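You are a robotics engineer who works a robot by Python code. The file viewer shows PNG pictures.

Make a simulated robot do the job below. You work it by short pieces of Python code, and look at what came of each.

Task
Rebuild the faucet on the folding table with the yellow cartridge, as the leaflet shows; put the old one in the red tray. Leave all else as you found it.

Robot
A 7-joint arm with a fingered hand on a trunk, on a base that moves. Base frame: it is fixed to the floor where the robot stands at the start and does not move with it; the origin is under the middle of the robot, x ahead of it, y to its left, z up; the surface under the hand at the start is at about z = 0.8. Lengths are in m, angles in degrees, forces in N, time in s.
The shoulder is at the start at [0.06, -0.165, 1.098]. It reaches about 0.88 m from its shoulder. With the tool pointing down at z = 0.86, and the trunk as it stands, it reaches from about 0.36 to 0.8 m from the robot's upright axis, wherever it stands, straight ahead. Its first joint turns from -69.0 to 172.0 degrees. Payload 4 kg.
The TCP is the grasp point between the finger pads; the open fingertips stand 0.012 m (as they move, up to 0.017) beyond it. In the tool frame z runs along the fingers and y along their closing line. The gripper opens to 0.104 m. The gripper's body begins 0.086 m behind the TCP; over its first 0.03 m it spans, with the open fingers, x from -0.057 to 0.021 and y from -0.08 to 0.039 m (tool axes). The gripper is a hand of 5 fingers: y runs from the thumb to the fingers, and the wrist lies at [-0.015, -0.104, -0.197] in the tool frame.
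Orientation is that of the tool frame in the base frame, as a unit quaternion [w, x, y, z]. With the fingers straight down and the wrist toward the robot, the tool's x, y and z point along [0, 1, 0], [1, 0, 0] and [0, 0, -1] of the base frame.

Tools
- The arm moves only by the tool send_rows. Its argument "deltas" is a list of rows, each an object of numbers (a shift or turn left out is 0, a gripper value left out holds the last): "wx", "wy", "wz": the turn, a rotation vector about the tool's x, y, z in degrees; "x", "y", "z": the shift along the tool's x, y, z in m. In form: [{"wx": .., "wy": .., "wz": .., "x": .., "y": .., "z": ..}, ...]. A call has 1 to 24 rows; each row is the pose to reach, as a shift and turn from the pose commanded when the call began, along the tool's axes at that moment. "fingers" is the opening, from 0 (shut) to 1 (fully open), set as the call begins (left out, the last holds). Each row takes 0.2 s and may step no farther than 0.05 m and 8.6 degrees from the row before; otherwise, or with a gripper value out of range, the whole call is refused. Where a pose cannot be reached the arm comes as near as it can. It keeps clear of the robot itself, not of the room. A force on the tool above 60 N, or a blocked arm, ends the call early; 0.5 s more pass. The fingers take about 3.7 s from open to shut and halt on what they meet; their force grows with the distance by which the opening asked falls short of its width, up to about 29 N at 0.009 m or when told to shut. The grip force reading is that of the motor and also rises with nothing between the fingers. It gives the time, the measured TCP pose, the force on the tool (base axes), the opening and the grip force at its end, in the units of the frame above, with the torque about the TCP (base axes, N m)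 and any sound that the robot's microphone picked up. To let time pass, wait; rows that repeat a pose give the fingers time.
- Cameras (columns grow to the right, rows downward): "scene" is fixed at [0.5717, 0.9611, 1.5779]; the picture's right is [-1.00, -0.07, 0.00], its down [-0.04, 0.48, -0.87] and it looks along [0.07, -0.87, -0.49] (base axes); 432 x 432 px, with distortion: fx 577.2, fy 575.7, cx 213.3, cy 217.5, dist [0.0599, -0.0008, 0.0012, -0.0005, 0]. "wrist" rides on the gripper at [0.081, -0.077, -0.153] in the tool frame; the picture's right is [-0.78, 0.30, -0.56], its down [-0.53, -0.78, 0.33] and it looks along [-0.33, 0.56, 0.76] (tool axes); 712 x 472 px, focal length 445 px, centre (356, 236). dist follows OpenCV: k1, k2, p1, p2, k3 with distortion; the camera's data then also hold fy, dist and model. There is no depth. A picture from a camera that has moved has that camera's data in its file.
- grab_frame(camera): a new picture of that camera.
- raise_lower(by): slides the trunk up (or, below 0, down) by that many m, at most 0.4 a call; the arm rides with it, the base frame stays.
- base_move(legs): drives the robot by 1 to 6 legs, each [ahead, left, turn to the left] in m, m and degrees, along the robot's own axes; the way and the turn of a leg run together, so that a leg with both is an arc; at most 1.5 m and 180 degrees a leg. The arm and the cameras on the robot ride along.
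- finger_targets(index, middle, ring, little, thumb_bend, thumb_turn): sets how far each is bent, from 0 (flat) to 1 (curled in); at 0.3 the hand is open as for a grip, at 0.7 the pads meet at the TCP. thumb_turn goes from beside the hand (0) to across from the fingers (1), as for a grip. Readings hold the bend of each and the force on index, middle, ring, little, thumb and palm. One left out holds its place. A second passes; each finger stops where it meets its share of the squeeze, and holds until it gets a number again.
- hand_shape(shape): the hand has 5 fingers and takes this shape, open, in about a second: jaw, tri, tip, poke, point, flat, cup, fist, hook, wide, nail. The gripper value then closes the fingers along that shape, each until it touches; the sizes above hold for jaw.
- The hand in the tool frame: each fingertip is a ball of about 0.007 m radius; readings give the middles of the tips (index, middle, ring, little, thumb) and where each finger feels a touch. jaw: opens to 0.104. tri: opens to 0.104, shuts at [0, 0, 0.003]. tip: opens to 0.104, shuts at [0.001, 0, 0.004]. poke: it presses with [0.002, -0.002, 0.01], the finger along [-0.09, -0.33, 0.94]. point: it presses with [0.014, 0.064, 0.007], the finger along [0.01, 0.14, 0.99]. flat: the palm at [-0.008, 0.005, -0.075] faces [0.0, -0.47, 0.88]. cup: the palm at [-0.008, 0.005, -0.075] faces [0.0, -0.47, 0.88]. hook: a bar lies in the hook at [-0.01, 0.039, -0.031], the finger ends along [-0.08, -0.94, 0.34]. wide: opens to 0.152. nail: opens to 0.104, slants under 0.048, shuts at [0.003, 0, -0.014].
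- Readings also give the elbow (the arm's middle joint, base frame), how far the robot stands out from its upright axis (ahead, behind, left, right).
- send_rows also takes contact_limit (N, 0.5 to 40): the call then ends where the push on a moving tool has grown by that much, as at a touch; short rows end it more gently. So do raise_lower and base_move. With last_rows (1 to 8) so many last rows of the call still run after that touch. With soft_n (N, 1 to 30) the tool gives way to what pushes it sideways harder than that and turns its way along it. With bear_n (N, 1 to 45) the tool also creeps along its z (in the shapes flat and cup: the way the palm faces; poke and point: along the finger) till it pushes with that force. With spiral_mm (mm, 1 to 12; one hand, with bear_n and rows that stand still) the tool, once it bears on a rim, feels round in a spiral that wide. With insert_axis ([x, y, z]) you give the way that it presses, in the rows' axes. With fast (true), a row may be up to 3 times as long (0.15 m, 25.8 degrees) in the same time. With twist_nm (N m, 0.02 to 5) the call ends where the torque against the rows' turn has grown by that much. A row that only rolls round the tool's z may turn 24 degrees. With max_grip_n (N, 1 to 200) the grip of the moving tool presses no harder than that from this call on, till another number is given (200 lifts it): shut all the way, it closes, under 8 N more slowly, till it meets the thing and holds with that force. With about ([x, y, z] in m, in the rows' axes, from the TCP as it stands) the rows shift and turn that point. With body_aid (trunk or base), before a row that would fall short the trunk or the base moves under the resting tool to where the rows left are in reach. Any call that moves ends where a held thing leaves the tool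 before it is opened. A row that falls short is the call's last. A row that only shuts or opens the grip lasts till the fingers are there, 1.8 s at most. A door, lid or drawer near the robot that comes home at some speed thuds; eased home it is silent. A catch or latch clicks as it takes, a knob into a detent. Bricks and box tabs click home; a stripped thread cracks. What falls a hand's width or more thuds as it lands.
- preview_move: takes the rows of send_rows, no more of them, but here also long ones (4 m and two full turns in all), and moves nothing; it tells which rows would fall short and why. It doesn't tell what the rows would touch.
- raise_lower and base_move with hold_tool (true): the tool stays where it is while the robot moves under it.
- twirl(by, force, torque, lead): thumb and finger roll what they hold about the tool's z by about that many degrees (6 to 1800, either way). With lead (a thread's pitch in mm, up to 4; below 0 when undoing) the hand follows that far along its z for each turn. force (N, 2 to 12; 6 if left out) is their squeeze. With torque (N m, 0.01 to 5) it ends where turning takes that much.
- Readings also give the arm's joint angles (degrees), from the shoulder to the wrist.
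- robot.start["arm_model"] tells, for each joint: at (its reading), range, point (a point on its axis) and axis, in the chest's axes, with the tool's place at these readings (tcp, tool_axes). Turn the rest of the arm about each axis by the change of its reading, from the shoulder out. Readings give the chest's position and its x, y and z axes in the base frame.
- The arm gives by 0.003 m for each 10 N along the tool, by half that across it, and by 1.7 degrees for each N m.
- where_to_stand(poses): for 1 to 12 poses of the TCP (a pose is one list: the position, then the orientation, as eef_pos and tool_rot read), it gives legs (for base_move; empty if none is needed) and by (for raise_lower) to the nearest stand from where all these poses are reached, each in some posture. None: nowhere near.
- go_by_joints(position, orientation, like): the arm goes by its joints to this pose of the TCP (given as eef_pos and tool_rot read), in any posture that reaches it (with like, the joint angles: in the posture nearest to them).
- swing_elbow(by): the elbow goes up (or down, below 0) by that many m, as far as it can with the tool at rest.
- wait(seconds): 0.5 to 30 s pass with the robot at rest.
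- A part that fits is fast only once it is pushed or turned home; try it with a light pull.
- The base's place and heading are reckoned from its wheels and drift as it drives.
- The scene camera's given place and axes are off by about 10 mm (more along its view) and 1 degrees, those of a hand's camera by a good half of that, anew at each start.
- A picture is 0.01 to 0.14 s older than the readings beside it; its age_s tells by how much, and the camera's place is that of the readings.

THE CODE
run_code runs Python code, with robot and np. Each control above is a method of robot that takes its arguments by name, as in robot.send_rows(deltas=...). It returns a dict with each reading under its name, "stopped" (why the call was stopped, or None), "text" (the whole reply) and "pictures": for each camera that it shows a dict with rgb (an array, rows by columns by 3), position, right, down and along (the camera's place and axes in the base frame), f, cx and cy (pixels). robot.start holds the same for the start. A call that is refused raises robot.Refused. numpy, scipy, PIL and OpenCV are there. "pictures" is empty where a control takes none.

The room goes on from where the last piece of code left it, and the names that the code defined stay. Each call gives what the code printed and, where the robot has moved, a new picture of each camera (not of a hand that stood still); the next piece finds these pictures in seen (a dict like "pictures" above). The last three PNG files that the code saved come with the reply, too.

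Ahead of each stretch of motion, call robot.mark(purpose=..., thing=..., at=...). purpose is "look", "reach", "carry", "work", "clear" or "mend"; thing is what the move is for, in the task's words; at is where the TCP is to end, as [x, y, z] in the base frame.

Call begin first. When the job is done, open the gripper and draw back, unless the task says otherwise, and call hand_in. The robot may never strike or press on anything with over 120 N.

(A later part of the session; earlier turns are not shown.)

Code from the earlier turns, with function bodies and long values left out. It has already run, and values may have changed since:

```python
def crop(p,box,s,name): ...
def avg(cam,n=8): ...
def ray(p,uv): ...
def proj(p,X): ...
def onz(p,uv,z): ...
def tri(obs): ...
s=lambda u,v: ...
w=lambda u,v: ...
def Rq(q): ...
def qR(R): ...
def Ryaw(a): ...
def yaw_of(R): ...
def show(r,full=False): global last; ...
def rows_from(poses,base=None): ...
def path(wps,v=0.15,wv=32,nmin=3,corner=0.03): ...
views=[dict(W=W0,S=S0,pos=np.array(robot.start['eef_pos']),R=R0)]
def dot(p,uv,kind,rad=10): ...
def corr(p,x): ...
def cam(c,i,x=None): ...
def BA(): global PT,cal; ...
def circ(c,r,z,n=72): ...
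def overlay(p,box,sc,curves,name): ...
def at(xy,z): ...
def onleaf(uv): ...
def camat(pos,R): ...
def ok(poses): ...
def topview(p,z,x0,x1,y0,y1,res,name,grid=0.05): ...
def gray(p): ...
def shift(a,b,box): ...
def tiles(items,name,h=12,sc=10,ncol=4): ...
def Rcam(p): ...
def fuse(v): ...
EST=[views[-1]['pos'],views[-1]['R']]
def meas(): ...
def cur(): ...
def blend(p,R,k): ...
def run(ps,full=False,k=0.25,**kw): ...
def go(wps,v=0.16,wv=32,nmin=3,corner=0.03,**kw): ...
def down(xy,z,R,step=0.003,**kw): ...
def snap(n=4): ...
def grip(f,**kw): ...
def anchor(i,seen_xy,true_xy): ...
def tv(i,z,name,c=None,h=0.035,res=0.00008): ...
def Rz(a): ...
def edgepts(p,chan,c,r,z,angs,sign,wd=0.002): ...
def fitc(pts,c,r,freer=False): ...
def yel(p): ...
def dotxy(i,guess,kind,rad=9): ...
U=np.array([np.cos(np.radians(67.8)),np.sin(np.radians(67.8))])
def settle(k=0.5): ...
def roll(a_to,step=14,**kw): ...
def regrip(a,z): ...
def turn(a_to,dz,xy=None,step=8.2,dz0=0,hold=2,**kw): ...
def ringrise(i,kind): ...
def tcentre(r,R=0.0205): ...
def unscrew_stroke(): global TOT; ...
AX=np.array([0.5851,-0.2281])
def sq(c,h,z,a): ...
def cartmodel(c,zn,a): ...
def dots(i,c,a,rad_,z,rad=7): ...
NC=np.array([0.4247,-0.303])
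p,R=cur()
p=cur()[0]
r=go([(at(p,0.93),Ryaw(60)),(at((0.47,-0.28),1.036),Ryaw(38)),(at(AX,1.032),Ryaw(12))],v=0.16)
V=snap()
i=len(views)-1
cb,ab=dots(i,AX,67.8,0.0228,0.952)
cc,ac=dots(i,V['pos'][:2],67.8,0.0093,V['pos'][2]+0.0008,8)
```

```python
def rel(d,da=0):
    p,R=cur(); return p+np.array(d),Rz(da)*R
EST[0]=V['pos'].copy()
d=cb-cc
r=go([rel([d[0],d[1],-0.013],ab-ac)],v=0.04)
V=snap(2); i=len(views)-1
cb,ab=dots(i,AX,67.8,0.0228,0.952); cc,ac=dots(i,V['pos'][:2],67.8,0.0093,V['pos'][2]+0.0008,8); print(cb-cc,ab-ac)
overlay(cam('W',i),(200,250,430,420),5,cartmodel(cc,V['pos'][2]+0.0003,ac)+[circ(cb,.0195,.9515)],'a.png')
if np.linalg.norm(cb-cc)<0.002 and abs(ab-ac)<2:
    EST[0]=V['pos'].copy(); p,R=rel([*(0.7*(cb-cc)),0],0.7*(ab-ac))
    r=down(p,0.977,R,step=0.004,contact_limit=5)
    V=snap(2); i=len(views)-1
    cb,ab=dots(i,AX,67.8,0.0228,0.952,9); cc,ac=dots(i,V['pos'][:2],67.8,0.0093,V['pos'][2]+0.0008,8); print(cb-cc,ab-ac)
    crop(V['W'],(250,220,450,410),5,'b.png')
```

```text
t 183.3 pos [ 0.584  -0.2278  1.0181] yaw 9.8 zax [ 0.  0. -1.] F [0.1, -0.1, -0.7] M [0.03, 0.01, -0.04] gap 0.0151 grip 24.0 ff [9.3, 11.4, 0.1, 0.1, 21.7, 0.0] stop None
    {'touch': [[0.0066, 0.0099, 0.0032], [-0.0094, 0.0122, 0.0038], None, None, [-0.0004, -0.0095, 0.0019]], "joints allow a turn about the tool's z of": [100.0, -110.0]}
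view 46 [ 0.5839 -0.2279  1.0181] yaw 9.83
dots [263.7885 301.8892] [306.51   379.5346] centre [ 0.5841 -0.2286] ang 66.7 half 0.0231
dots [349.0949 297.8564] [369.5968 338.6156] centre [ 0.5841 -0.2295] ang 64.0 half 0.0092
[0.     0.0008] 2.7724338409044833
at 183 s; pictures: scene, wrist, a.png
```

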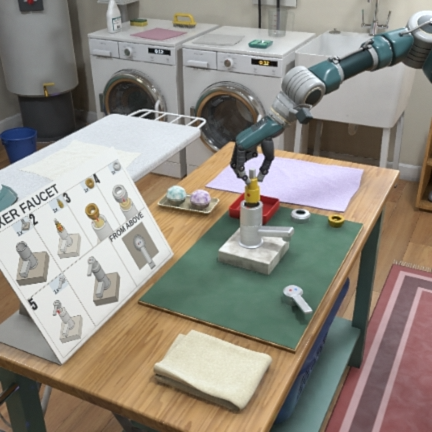

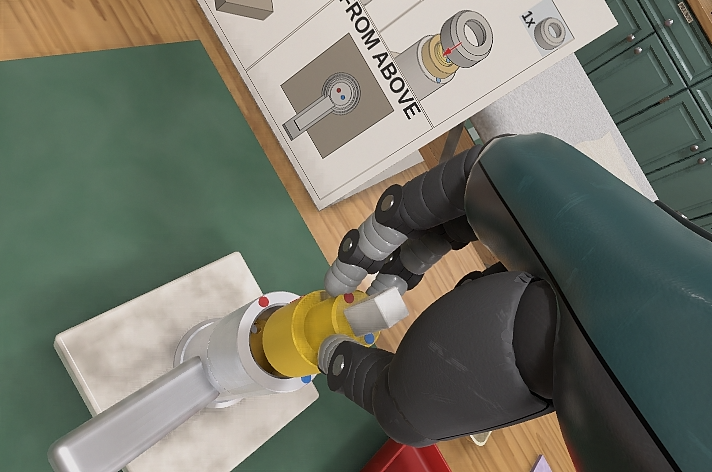

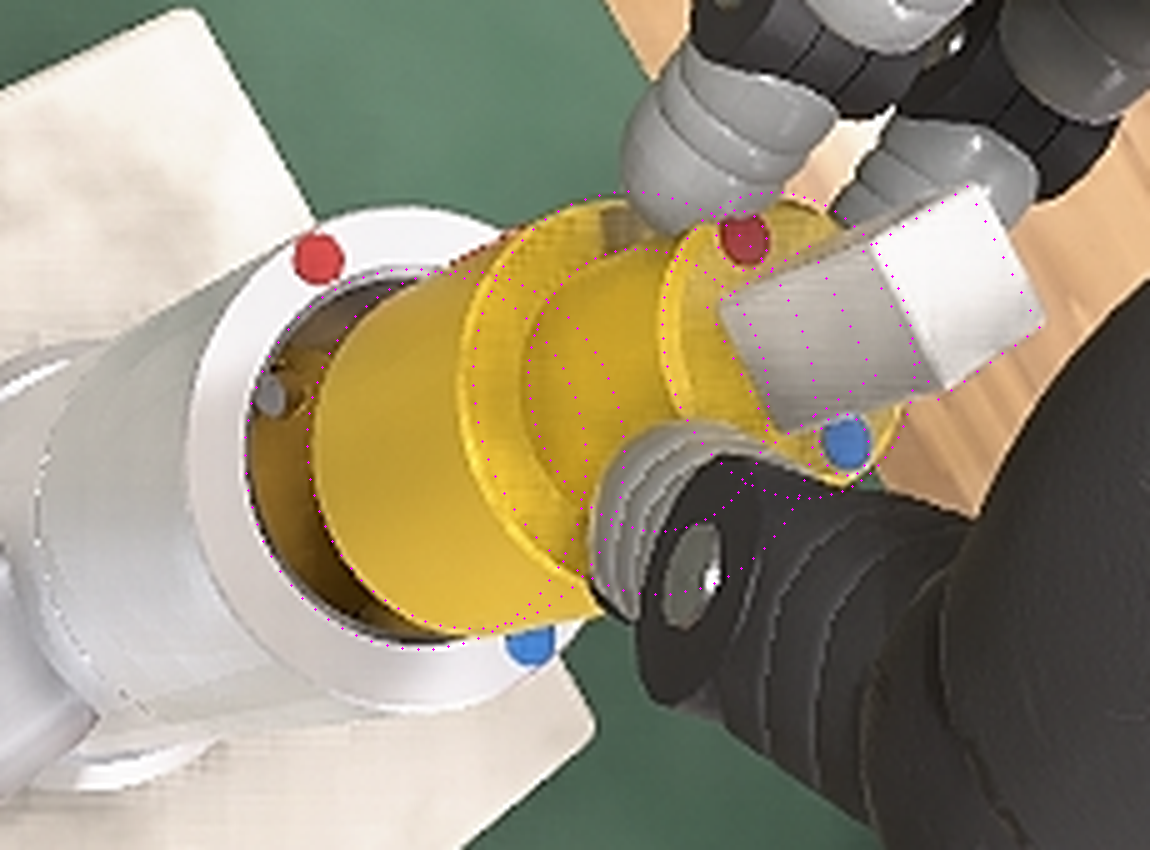

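```python
EST[0]=V['pos'].copy(); p,R=rel([0,0.0007,0],3.0)
r=down(p,0.977,R,step=0.004,contact_limit=5,max_grip_n=19)
V=snap(2); i=len(views)-1
cb,ab=dots(i,AX,67.8,0.0228,0.952,9); cc,ac=dots(i,V['pos'][:2],67.8,0.0093,V['pos'][2]+0.0008,8); print(cb-cc,ab-ac)
print(dotxy(i,at(AX+U*0.0227,0.952),'r')[0]-U*0.0227)
crop(V['W'],(250,220,450,410),5,'b.png')
```

```text
t 185.9 pos [ 0.5827 -0.2268  0.9771] yaw 12.9 zax [-0.0047  0.0037 -1.    ] F [0.6, 0.0, 0.1] M [-0.02, 0.01, -0.01] gap 0.015 grip 19.2 ff [10.7, 13.6, 0.1, 0.0, 17.1, 0.0] stop None
    {'touch': [[0.0061, 0.0098, 0.0041], [-0.0059, 0.012, 0.0037], None, None, [0.0002, -0.0103, 0.0034]], "joints allow a turn about the tool's z of": [100.0, -110.0]}
view 47 [ 0.5839 -0.2268  0.9768] yaw 12.97
code29:21: RuntimeWarning: invalid value encountered in scalar divide
  uv=((m*xx).sum()/m.sum()+.5,(m*yy).sum()/m.sum()+.5)
Traceback (most recent call last):
  File "code49", line 5, in <module>
    cb,ab=dots(i,AX,67.8,0.0228,0.952,9); cc,ac=dots(i,V['pos'][:2],67.8,0.0093,V['pos'][2]+0.0008,8); print(cb-cc,ab-ac)
          ~~~~^^^^^^^^^^^^^^^^^^^^^^^^^^
  File "code44", line 10, in dots
    d1,uv1=dotxy(i,at(c+u*rad_,z),'r',rad); d2,uv2=dotxy(i,at(c-u*rad_,z),'b',rad); d=d1-d2
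                                                   ~~~~~^^^^^^^^^^^^^^^^^^^^^^^^^^
  File "code29", line 19, in dotxy
    u,v=int(uv[0]),int(uv[1]); m=m0[v-rad:v+rad+1,u-rad:u+rad+1]
        ~~~^^^^^^^
ValueError: cannot convert float NaN to integer
at 186 s; pictures: scene, wrist
```

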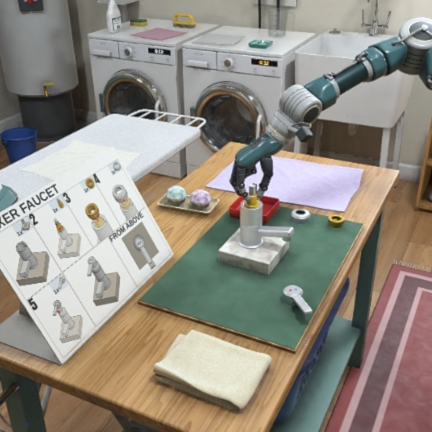

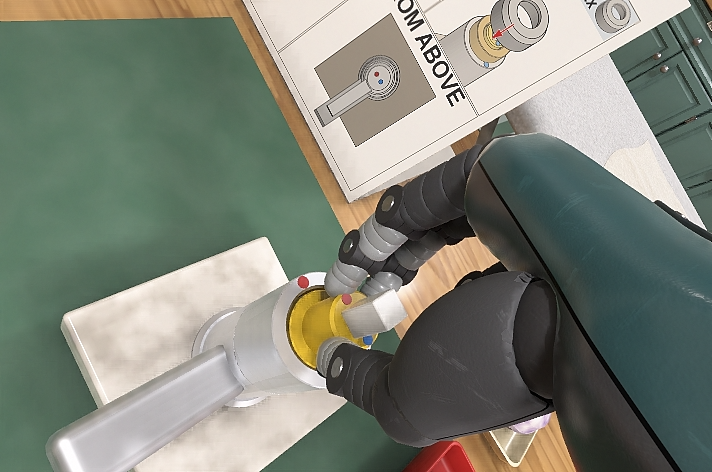

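```python
cc,ac=dots(i,V['pos'][:2],67.8,0.0093,V['pos'][2]+0.0008,8)
cb=dotxy(i,at(AX+U*0.0227,0.952),'r')[0]-U*0.0227; print(cb,cb-cc)
overlay(cam('W',i),(250,220,450,410),5,cartmodel(cc,V['pos'][2]+0.0003,ac)+[circ(cb,.0195,.9515)],'a.png')
```

```text
dots [346.7008 298.9594] [368.1467 340.2826] centre [ 0.583  -0.2279] ang 68.0 half 0.0094
[ 0.5844 -0.2276] [0.0014 0.0003]
at 186 s; pictures: a.png
```

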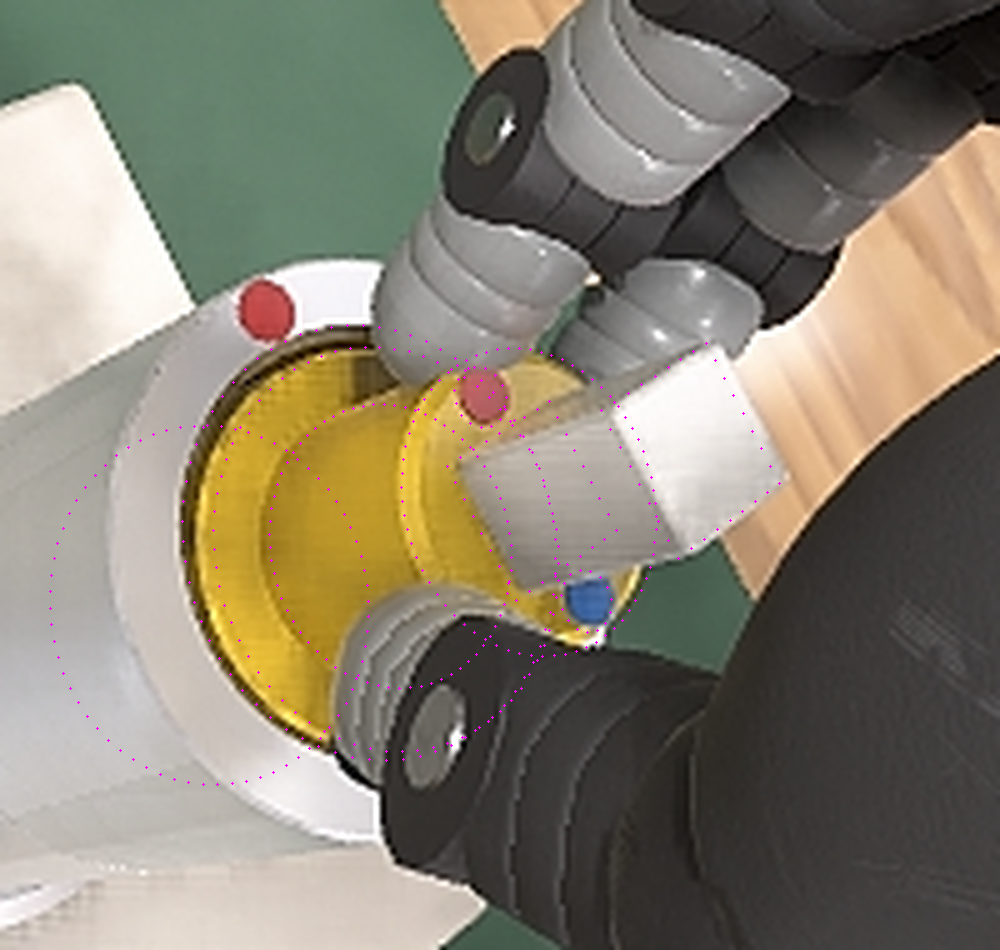

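```python
robot.mark(purpose='work',thing='yellow cartridge',at=[0.585,-0.228,0.966])
p,R=rel([0.001,0.0001,0],-0.7)
r=down(p,0.959,R,step=0.002,contact_limit=9); print(r['text'][-250:])
V=snap(); i=len(views)-1
cc,ac=dots(i,V['pos'][:2],67.8,0.0093,0.967,8)
cb=dotxy(i,at(AX+U*0.0227,0.952),'r')[0]-U*0.0227; print(cb,cb-cc)
c2,_=dots(38,views[38]['pos'][:2],67.8,0.0093,0.967,8); print(dotxy(38,at(AX+U*0.0227,0.952),'r')[0]-U*0.0227-c2)
crop(V['W'],(250,220,450,410),5,'a.png')
crop(V['S'],(220,170,285,230),14,'b.png')
```

```text
t 188.5 pos [ 0.5864 -0.2277  0.9667] yaw 12.0 zax [ 0.001   0.0044 -1.    ] F [-1.0, -1.1, 2.2] M [-0.01, 0.0, 0.02] gap 0.0155 grip 19.4 ff [11.5, 13.2, 0.0, 0.0, 18.5, 0.0] stop stopped in row 10: the force on the tool changed by as much as was asked; the commanded pose now lies on the row's line, as far along as the tool got
    {'touch': [[0.0057, 0.0102, 0.003], [-0.0057, 0.0113, 0.0038], None, None, [0.0009, -0.0109, 0.0027]], "joints allow a turn about the tool's z of": [100.0, -100.0], 'stopped in row 10': "the force on the tool changed by as much as was asked; the commanded pose now lies on the row's line, as far along as the tool got"}
0.0032, 1.1047]
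chest axes: [[1.0, 0.0001, -0.0021], [-0.0001, 1.0, 0.0032], [0.0021, -0.0032, 1.0]]
stopped in row 10: the force on the tool changed by as much as was asked; the commanded pose now lies on the row's line, as far along as the tool got
view 48 [ 0.5864 -0.2273  0.967 ] yaw 12.01
dots [346.3408 298.764 ] [367.129  340.2106] centre [ 0.5858 -0.2284] ang 65.8 half 0.0094
[ 0.585  -0.2287] [-0.0008 -0.0002]
dots [351.0734 293.1374] [372.0719 335.6222] centre [ 0.5844 -0.2285] ang 63.6 half 0.0094
[-0.0002  0.0002]
at 188 s; pictures: scene, wrist, a.png, b.png
```

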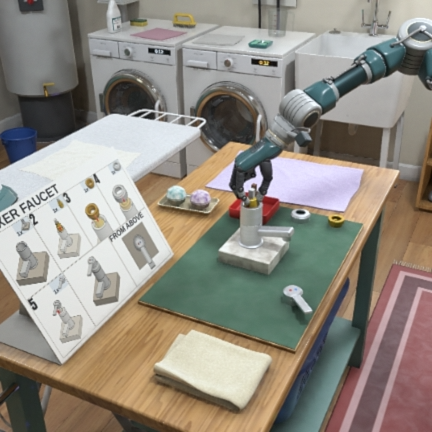

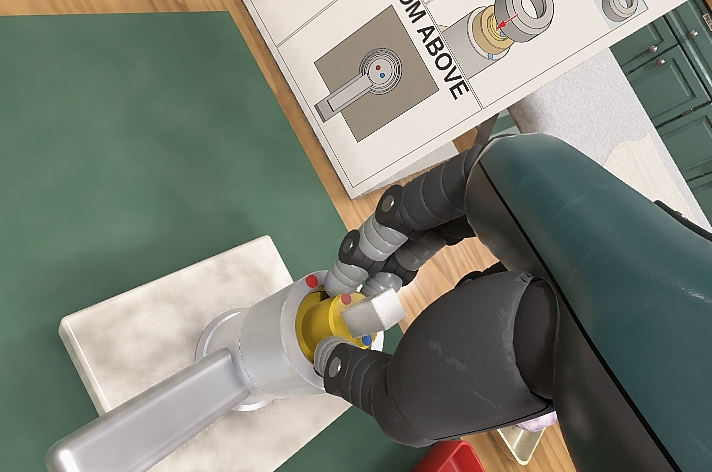

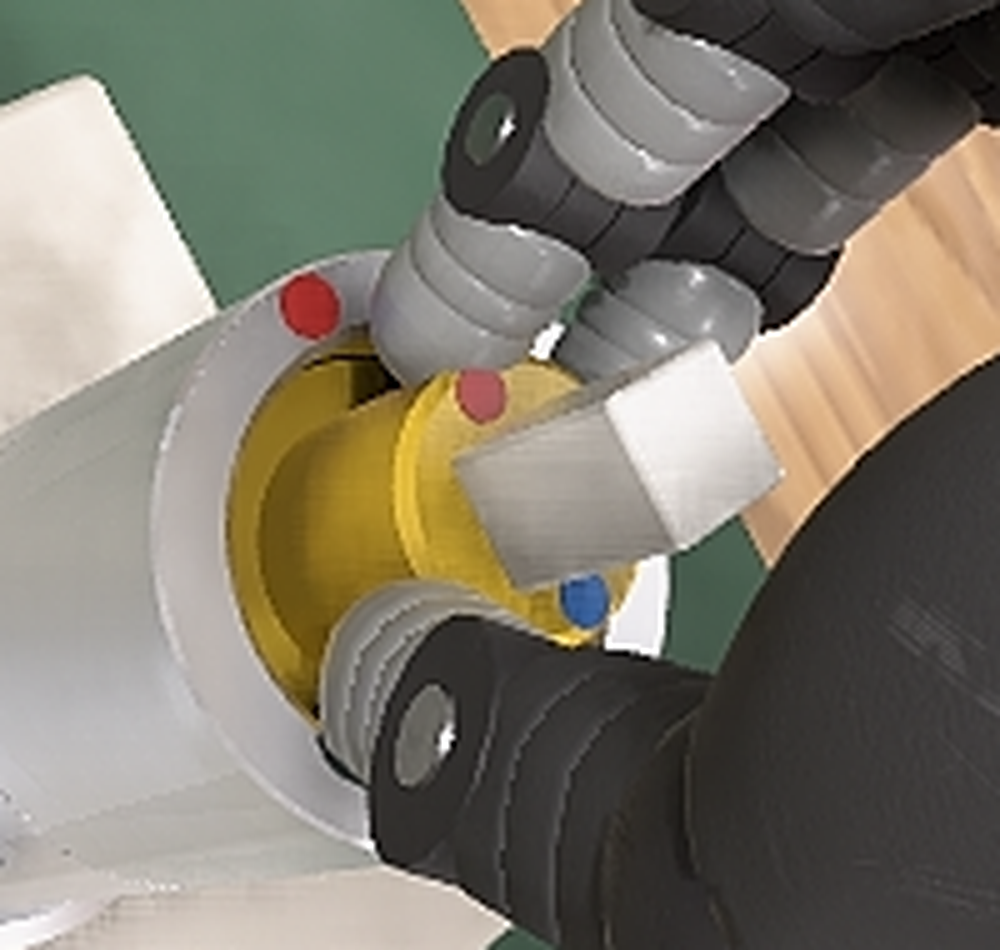

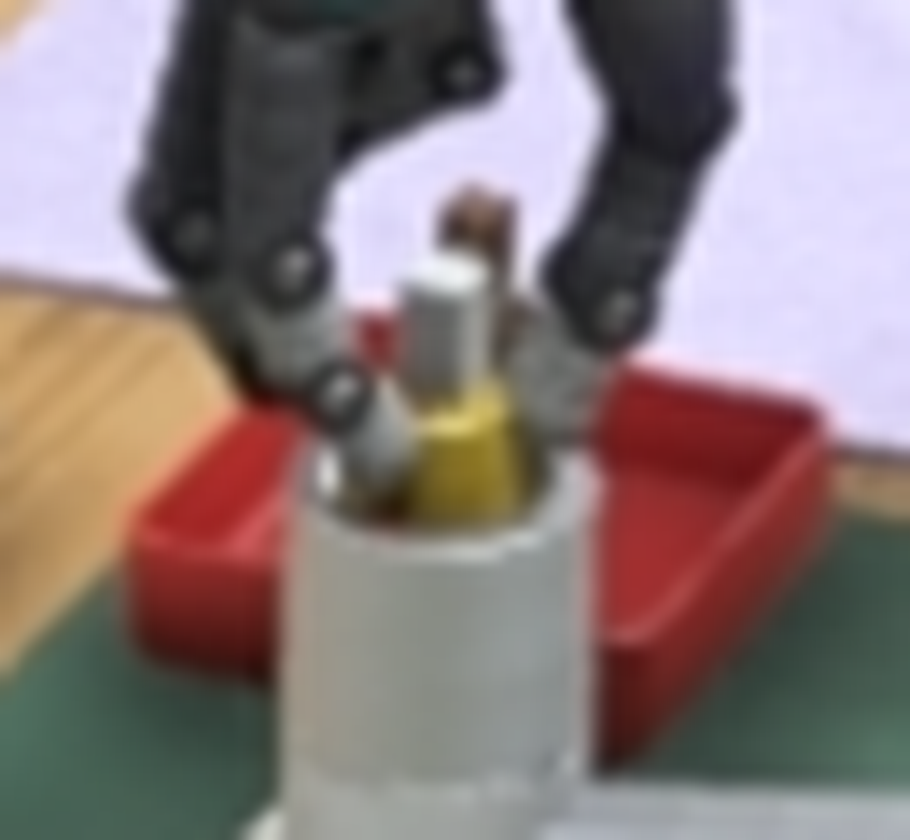

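```python
robot.mark(purpose='clear',thing='yellow cartridge',at=[0.585,-0.228,1.02])
r=grip(0.5); settle()
V=snap(2); i=len(views)-1
cb,ab=dots(i,AX,67.8,0.0228,0.952,9); cc,ac=dots(i,AX,67.8,0.0093,0.967,8); print(cb-cc,ab-ac)
crop(V['W'],(250,220,450,410),5,'a.png')
assert np.linalg.norm(cb-cc)<0.002
robot.mark(purpose='reach',thing='brass ring of the faucet',at=[0.3665,-0.387,0.829])
p=cur()[0]
r=go([(at(p,1.03),Ryaw(12)),(at((0.41,-0.36),1.0),Ryaw(12)),(at((0.3665,-0.387),0.93),Ryaw(12)),(at((0.3665,-0.387),0.865),Ryaw(12))],v=0.17,corner=0.022,fingers=0.58); print(r['joint angles'])
V=snap(2); i=len(views)-1
_=tv(i,0.8305,'b.png',np.array([0.3665,-0.387])); _=tv(35,0.8305,'c.png',np.array([0.3665,-0.387]))
```

```text
t 190.4 pos [ 0.5845 -0.2265  0.9672] yaw 12.0 zax [ 0.0022  0.0059 -1.    ] F [0.1, -0.3, 0.2] M [-0.03, -0.01, 0.01] gap 0.0516 grip 0.1 ff [0.1, 0.0, 0.1, 0.1, 0.0, 0.0] stop None
    {'mean force': [0.03, -0.15, 0.68], "joints allow a turn about the tool's z of": [100.0, -100.0]}
view 49 [ 0.5847 -0.2274  0.967 ] yaw 12.05
dots [313.2893 278.8115] [362.2481 372.4826] centre [ 0.5844 -0.2286] ang 67.2 half 0.0228
dots [347.4666 297.9131] [368.1398 339.5492] centre [ 0.5848 -0.2288] ang 65.6 half 0.0094
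[-0.0003  0.0002] 1.5975986566784712
t 194.0 pos [ 0.3668 -0.3855  0.866 ] yaw 12.0 zax [ 0.0003 -0.0028 -1.    ] F [-0.1, 0.5, -0.4] M [0.02, 0.0, -0.01] gap 0.0588 grip 0.0 ff [0.1, 0.0, 0.0, 0.0, 0.0, 0.0] stop None
    {"joints allow a turn about the tool's z of": [70.0, -190.0]}
[-20.3, 47.1, 43.4, 127.4, 67.0, -87.4, -6.0]
view 50 [ 0.3664 -0.3853  0.8656] yaw 12.05
at 194 s; pictures: scene, wrist, a.png, b.png, c.png
```

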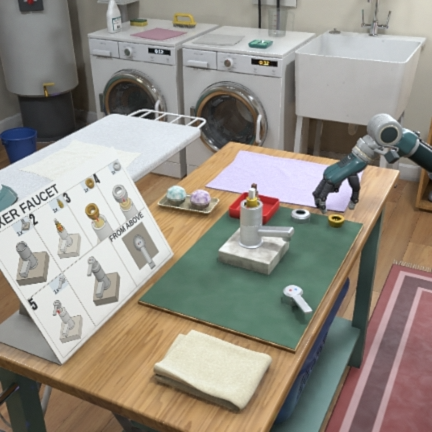

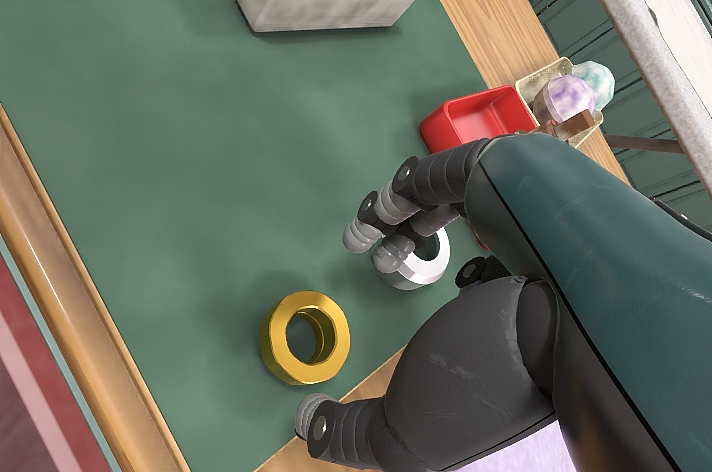

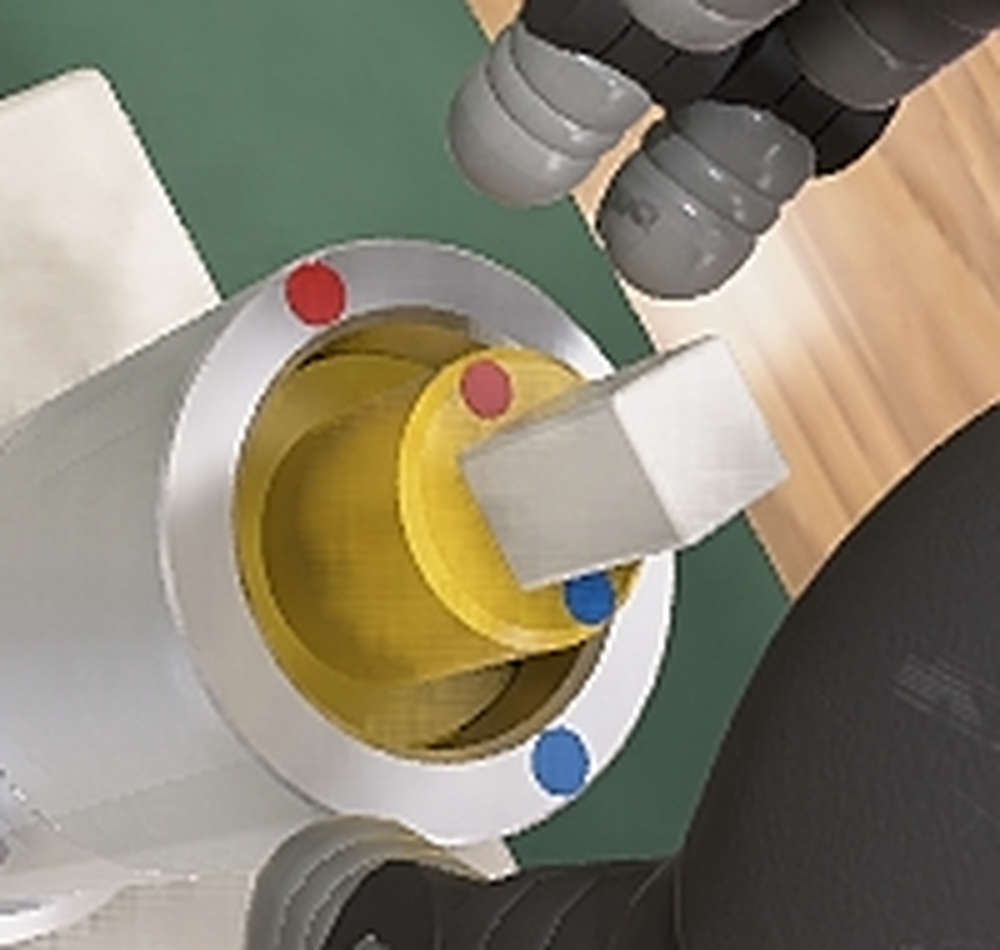

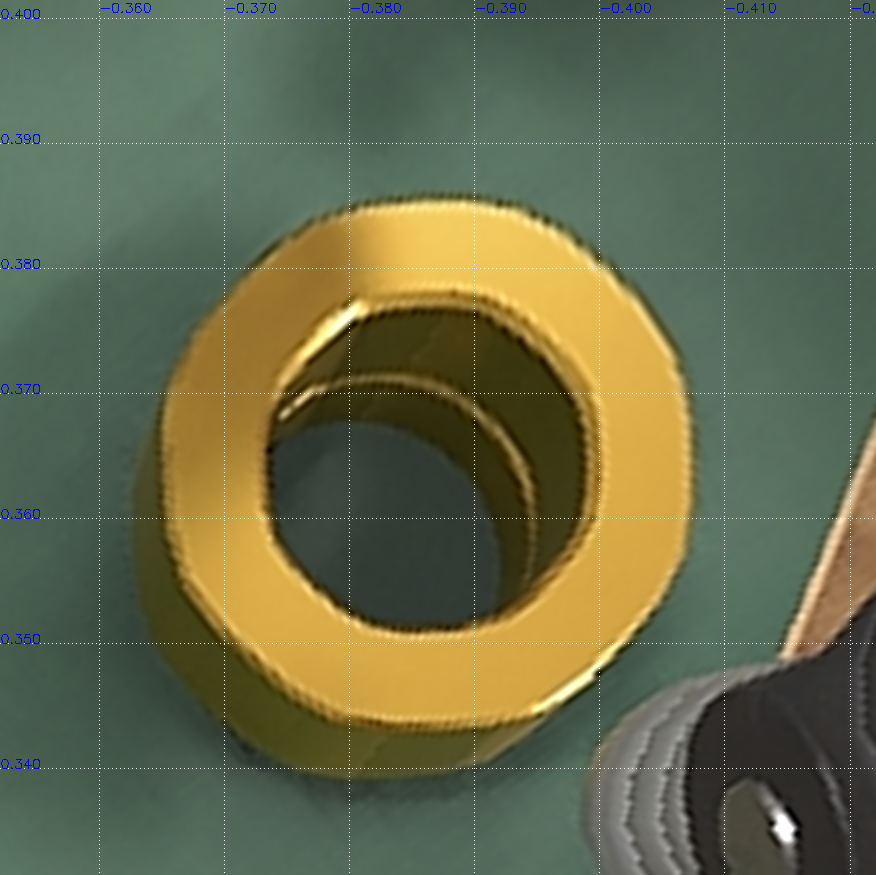

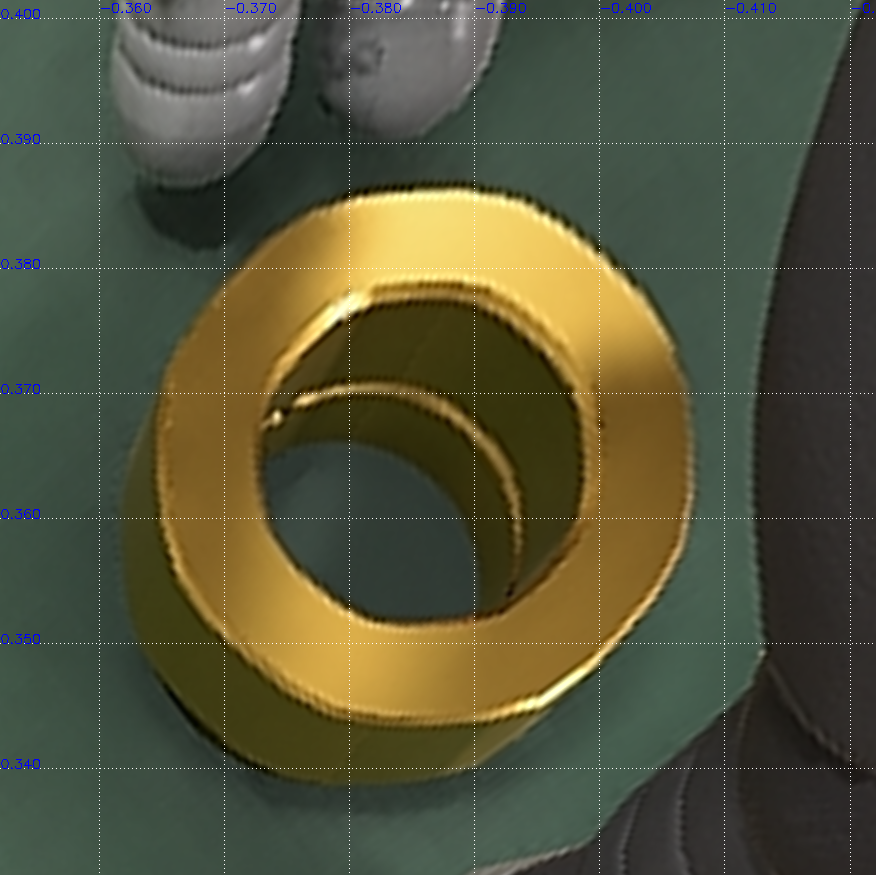

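```python
blend(V['pos'],V['R'],0.7)
r=go([(at((0.3657,-0.3868),0.829),Ryaw(12))],v=0.07,fingers=0.52)
r=grip(0.0,max_grip_n=200); settle()
V=snap(2); I_r0=len(views)-1; crop(V['W'],(250,220,450,410),5,'c.png')
assert 0.025<r['finger_gap']<0.04
robot.mark(purpose='carry',thing='brass ring of the faucet',at=[0.587,-0.229,0.968])
p=cur()[0]
r=go([(at(p,0.90),Ryaw(20)),(at((0.45,-0.33),1.025),Ryaw(56)),(at((0.587,-0.229),1.022),Ryaw(84))],v=0.16,wv=34); print(r['joint angles'])
V=snap(); i=len(views)-1
crop(V['W'],(180,220,450,440),4,'a.png')
crop(V['S'],(220,150,290,230),12,'b.png')
```

```text
t 195.4 pos [ 0.3649 -0.3893  0.8293] yaw 12.0 zax [ 0.  0. -1.] F [0.1, 0.3, 0.7] M [-0.01, -0.03, -0.01] gap 0.054 grip 0.1 ff [0.0, 0.0, 0.1, 0.1, 0.0, 0.1] stop None
    {"joints allow a turn about the tool's z of": [70.0, -190.0]}
t 197.1 pos [ 0.365  -0.3895  0.8293] yaw 11.9 zax [ 0.  0. -1.] F [0.8, -1.2, -0.2] M [0.05, -0.01, -0.02] gap 0.0307 grip 23.4 ff [11.5, 10.1, 0.0, 0.0, 21.3, 0.0] stop None
    {'mean force': [0.49, 0.01, -0.09], 'touch': [[0.0092, 0.0202, 0.0039], [-0.0069, 0.0175, 0.0037], None, None, [-0.0003, -0.0196, 0.0032]], "joints allow a turn about the tool's z of": [70.0, -190.0]}
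view 51 [ 0.3647 -0.3901  0.8292] yaw 11.93
t 200.7 pos [ 0.5873 -0.228   1.0222] yaw 84.0 zax [ 0.  0. -1.] F [0.7, 0.3, -1.4] M [0.01, -0.03, 0.0] gap 0.0285 grip 29.4 ff [14.7, 12.0, 0.1, 0.1, 27.7, 0.1] stop None
    {'touch': [[0.0077, 0.0206, 0.0036], [-0.0081, 0.0183, 0.0046], None, None, [-0.0005, -0.0203, 0.0032]], "joints allow a turn about the tool's z of": [70.0, -30.0]}
[-55.6, 134.9, 49.8, 69.3, 152.8, -74.2, -75.7]
view 52 [ 0.5878 -0.2281  1.0221] yaw 83.99
at 201 s; pictures: scene, wrist, c.png, a.png, b.png
```

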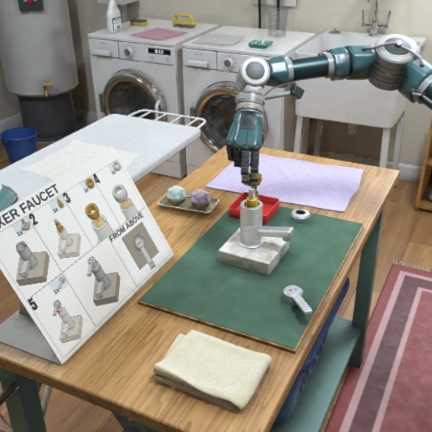

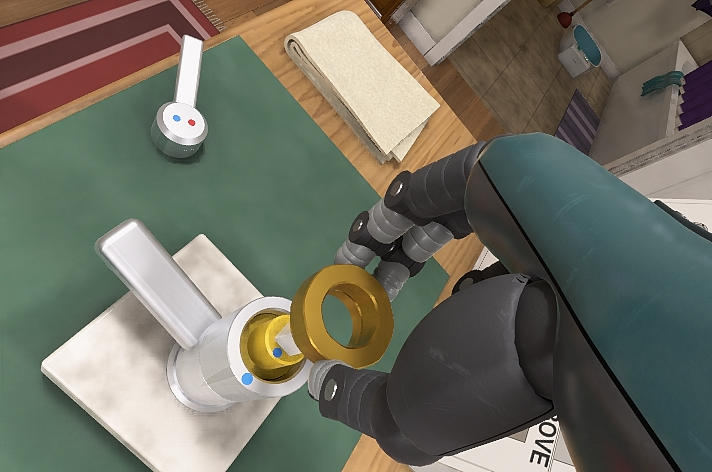

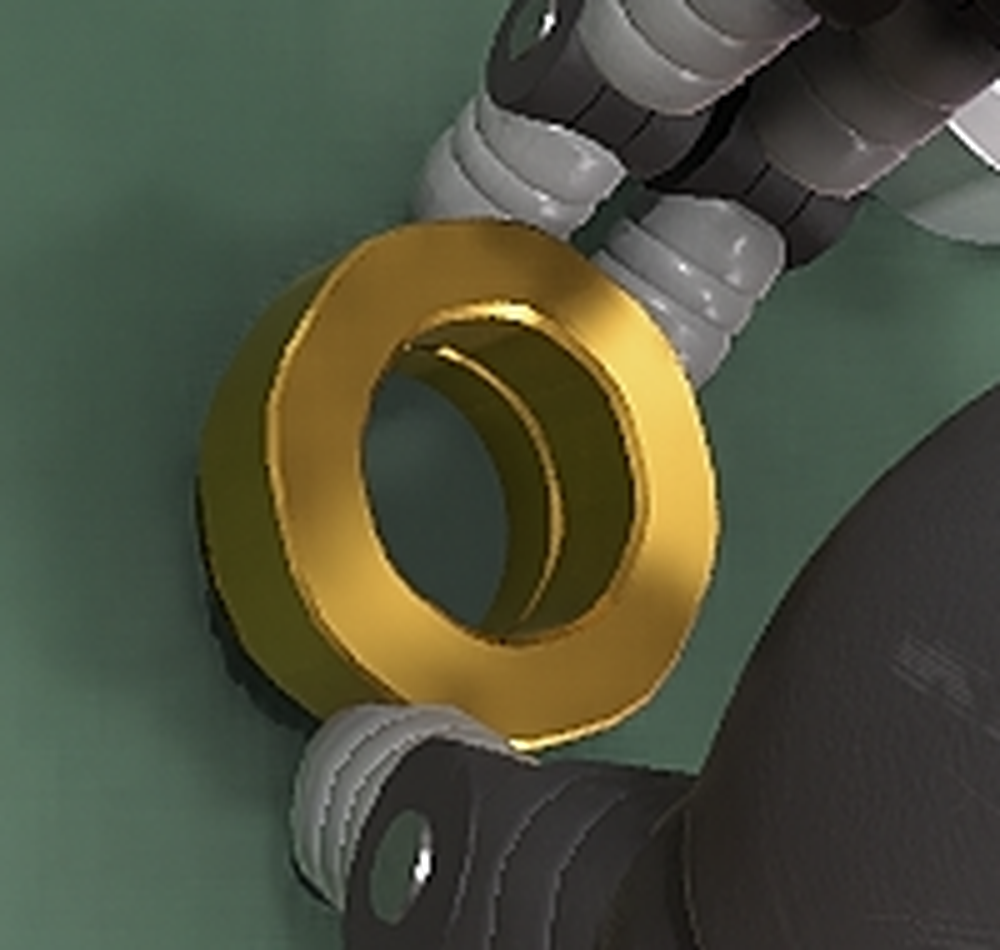

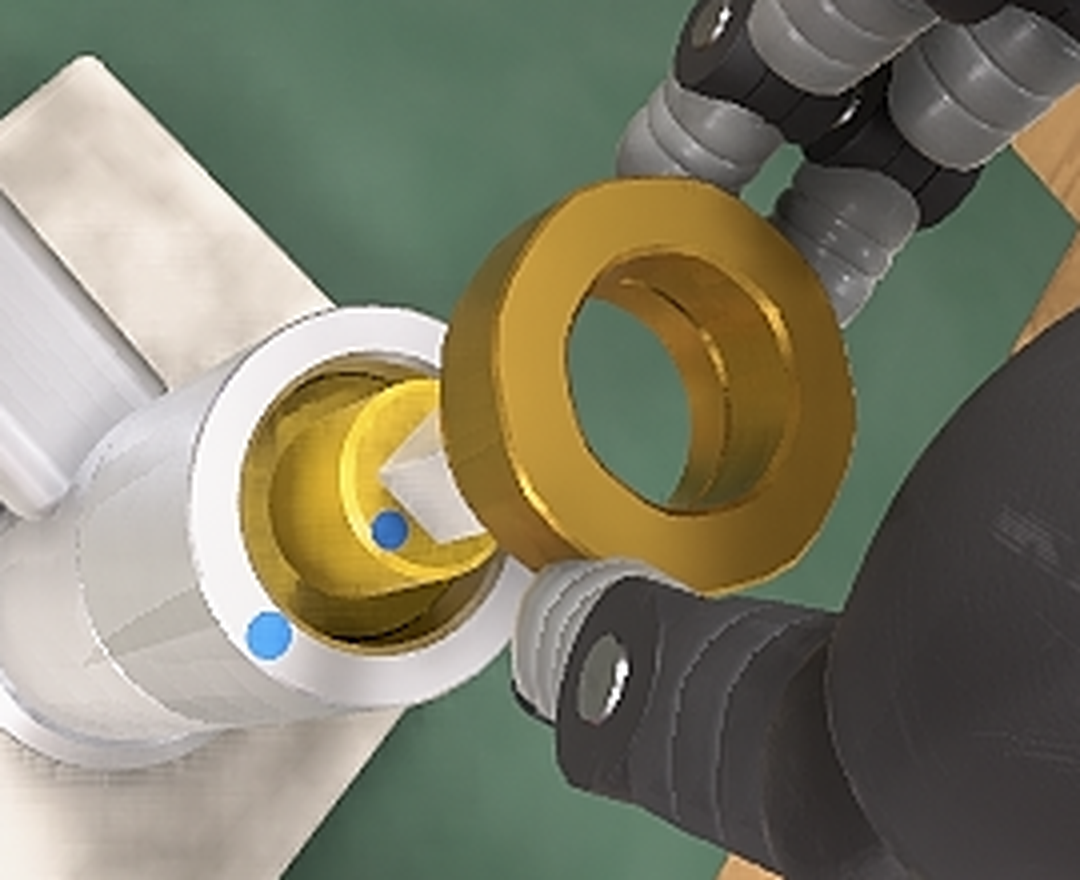

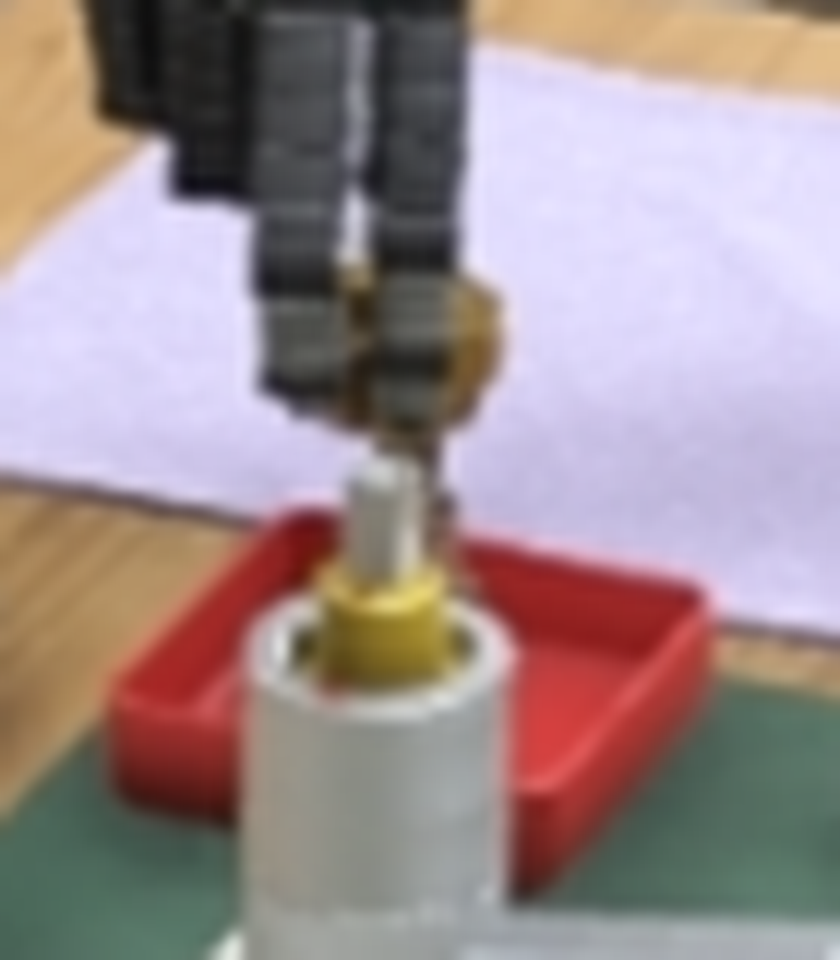

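```python
def camang(p,c):
    vd=np.array(c[:2])-p['position'][:2]; return np.degrees(np.arctan2(-vd[1],-vd[0]))
def bodyc(i,c=None,span=(-85,75),z=0.9515):
    p=cam('W',i); c=AX if c is None else c; a0=camang(p,c); im=p['rgb'].astype(float)[...,2]
    for wd in(0.003,0.0015,0.001): pts=edgepts(p,im,c,0.0197,z,a0+np.arange(span[0],span[1],3),1,wd); x,e=fitc(pts,c,0.0197); c=x[:2]
    print('body',i,c,'err %.2f'%e); return c
def ringc(i,z,c=None):
    p=cam('W',i); c=views[i]['pos'][:2] if c is None else c; a0=camang(p,c)
    for wd in(0.003,0.002,0.0015): pts=edgepts(p,yel(p),c,0.0213,z,a0+np.arange(95,266,3),-1,wd); x,e=fitc(pts,c,0.0213); c=x[:2]
    print('ring',i,c,'err %.2f'%e,'free r',fitc(pts,c,0.0213,True)[0]); return c
for j,z in((17,0.9625),(29,0.967),(30,0.9677)): print(bodyc(j,span=(-50,30))-ringc(j,z),views[j]['pos'][2]-z)
cb=bodyc(i); cr=ringc(i,V['pos'][2]+0.0005); print(cb-cr)
overlay(cam('W',i),(200,250,430,420),5,[circ(cb,.0197,.9515),circ(cb,.0122,.9665),circ(cr,.0213,V['pos'][2]+0.0005),circ(cr,.0137,V['pos'][2]+0.0005),circ(cr,.0133,V['pos'][2]-0.0175)],'a.png')
```

```text
body 17 [ 0.5845 -0.2267] err 0.13
ring 17 [ 0.5861 -0.2282] err 0.27 free r [ 0.5862 -0.2284  0.0211]
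[-0.0016  0.0015] 0.0013754626120751068
body 29 [ 0.5868 -0.2281] err 0.04
ring 29 [ 0.5882 -0.2273] err 0.17 free r [ 0.5881 -0.2274  0.0214]
[-0.0014 -0.0009] -0.00024931962938046226
body 30 [ 0.5859 -0.2303] err 0.03
ring 30 [ 0.5873 -0.2294] err 0.16 free r [ 0.5872 -0.2295  0.0215]
[-0.0014 -0.001 ] -0.0014891674382202513
body 52 [ 0.5861 -0.2304] err 0.06
ring 52 [ 0.5861 -0.2281] err 0.14 free r [ 0.5859 -0.2282  0.0214]
[ 0.0001 -0.0023]
at 201 s; pictures: a.png
```

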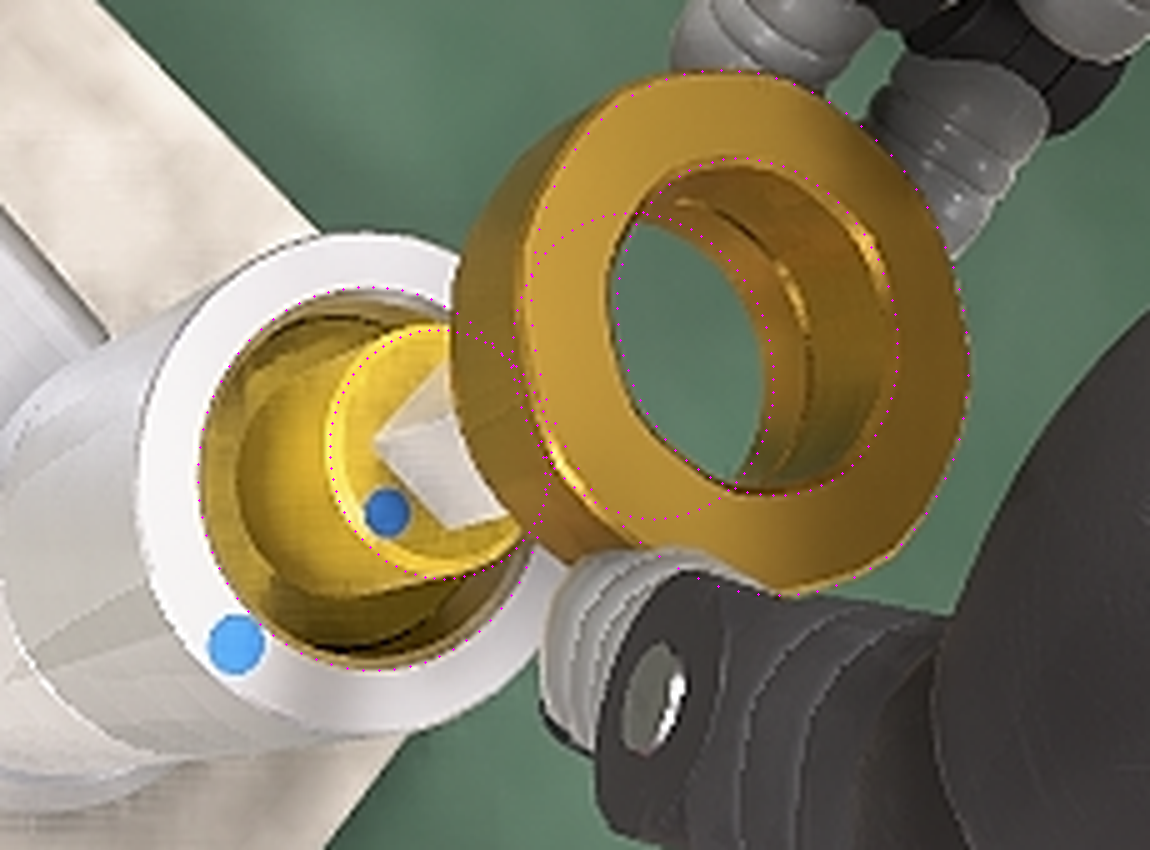

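```python
EST[0]=V['pos'].copy()
r=go([rel([0.0014,-0.0012,0.989-V['pos'][2]])],v=0.05)
V=snap(2); i=len(views)-1
cb=bodyc(i,cb,span=(-70,50),z=0.951); cr=ringc(i,V['pos'][2]+0.0025); print(cb-cr)
overlay(cam('W',i),(200,250,430,420),5,[circ(cb,.0197,.951),circ(cb,.0122,.9665),circ(cr,.0213,V['pos'][2]+0.0025),circ(cr,.0133,V['pos'][2]-0.0175)],'a.png')
assert np.linalg.norm(cb-cr)<0.003
EST[0]=V['pos'].copy(); p,R=rel([*(0.8*(cb-cr)),0])
r=down(p,0.963,R,step=0.002,contact_limit=5)
V=snap(2); i=len(views)-1
cb=bodyc(i,cb,span=(-50,30),z=0.951); cr=ringc(i,V['pos'][2]+0.0025); print(cb-cr); ringrise(i,'b')
crop(V['W'],(250,220,450,410),5,'b.png')
```

```text
t 202.4 pos [ 0.5904 -0.2297  0.9895] yaw 83.9 zax [ 0.  0. -1.] F [-0.1, 0.7, -0.9] M [-0.01, 0.0, 0.01] gap 0.0265 grip 29.4 ff [14.8, 14.5, 0.0, 0.1, 28.5, 0.0] stop None
    {'touch': [[0.0086, 0.02, 0.0039], [-0.0057, 0.0189, 0.0035], None, None, [-0.001, -0.0201, 0.0026]], "joints allow a turn about the tool's z of": [70.0, -30.0]}
view 53 [ 0.5902 -0.2292  0.9884] yaw 83.93
body 53 [ 0.5866 -0.2299] err 0.07
ring 53 [ 0.5868 -0.2307] err 0.13 free r [ 0.5869 -0.2307  0.0212]
[-0.0003  0.0008]
t 205.6 pos [ 0.5904 -0.2287  0.9681] yaw 83.8 zax [ 0.0001  0.002  -1.    ] F [0.6, -0.5, -0.3] M [0.01, 0.0, -0.02] gap 0.0269 grip 29.1 ff [16.6, 12.0, 0.1, 0.0, 28.4, 0.1] stop stopped in row 13: the force on the tool changed by as much as was asked; the commanded pose now lies on the row's line, as far along as the tool got
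    {'touch': [[0.0084, 0.0199, 0.0041], [-0.0071, 0.0178, 0.0044], None, None, [0.0013, -0.0201, 0.0026]], "joints allow a turn about the tool's z of": [70.0, -30.0], 'stopped in row 13': "the force on the tool changed by as much as was asked; the commanded pose now lies on the row's line, as far along as the tool got"}
view 54 [ 0.5904 -0.2284  0.9681] yaw 83.87
body 54 [ 0.5868 -0.2293] err 0.07
ring 54 [ 0.5865 -0.2296] err 0.13 free r [ 0.5866 -0.2296  0.0212]
[0.0003 0.0003]
view 54 rise 8.70 mm, lat -0.08, err 0.46 axis [ 0.5863 -0.2293]
at 206 s; pictures: scene, wrist, a.png, b.png
```

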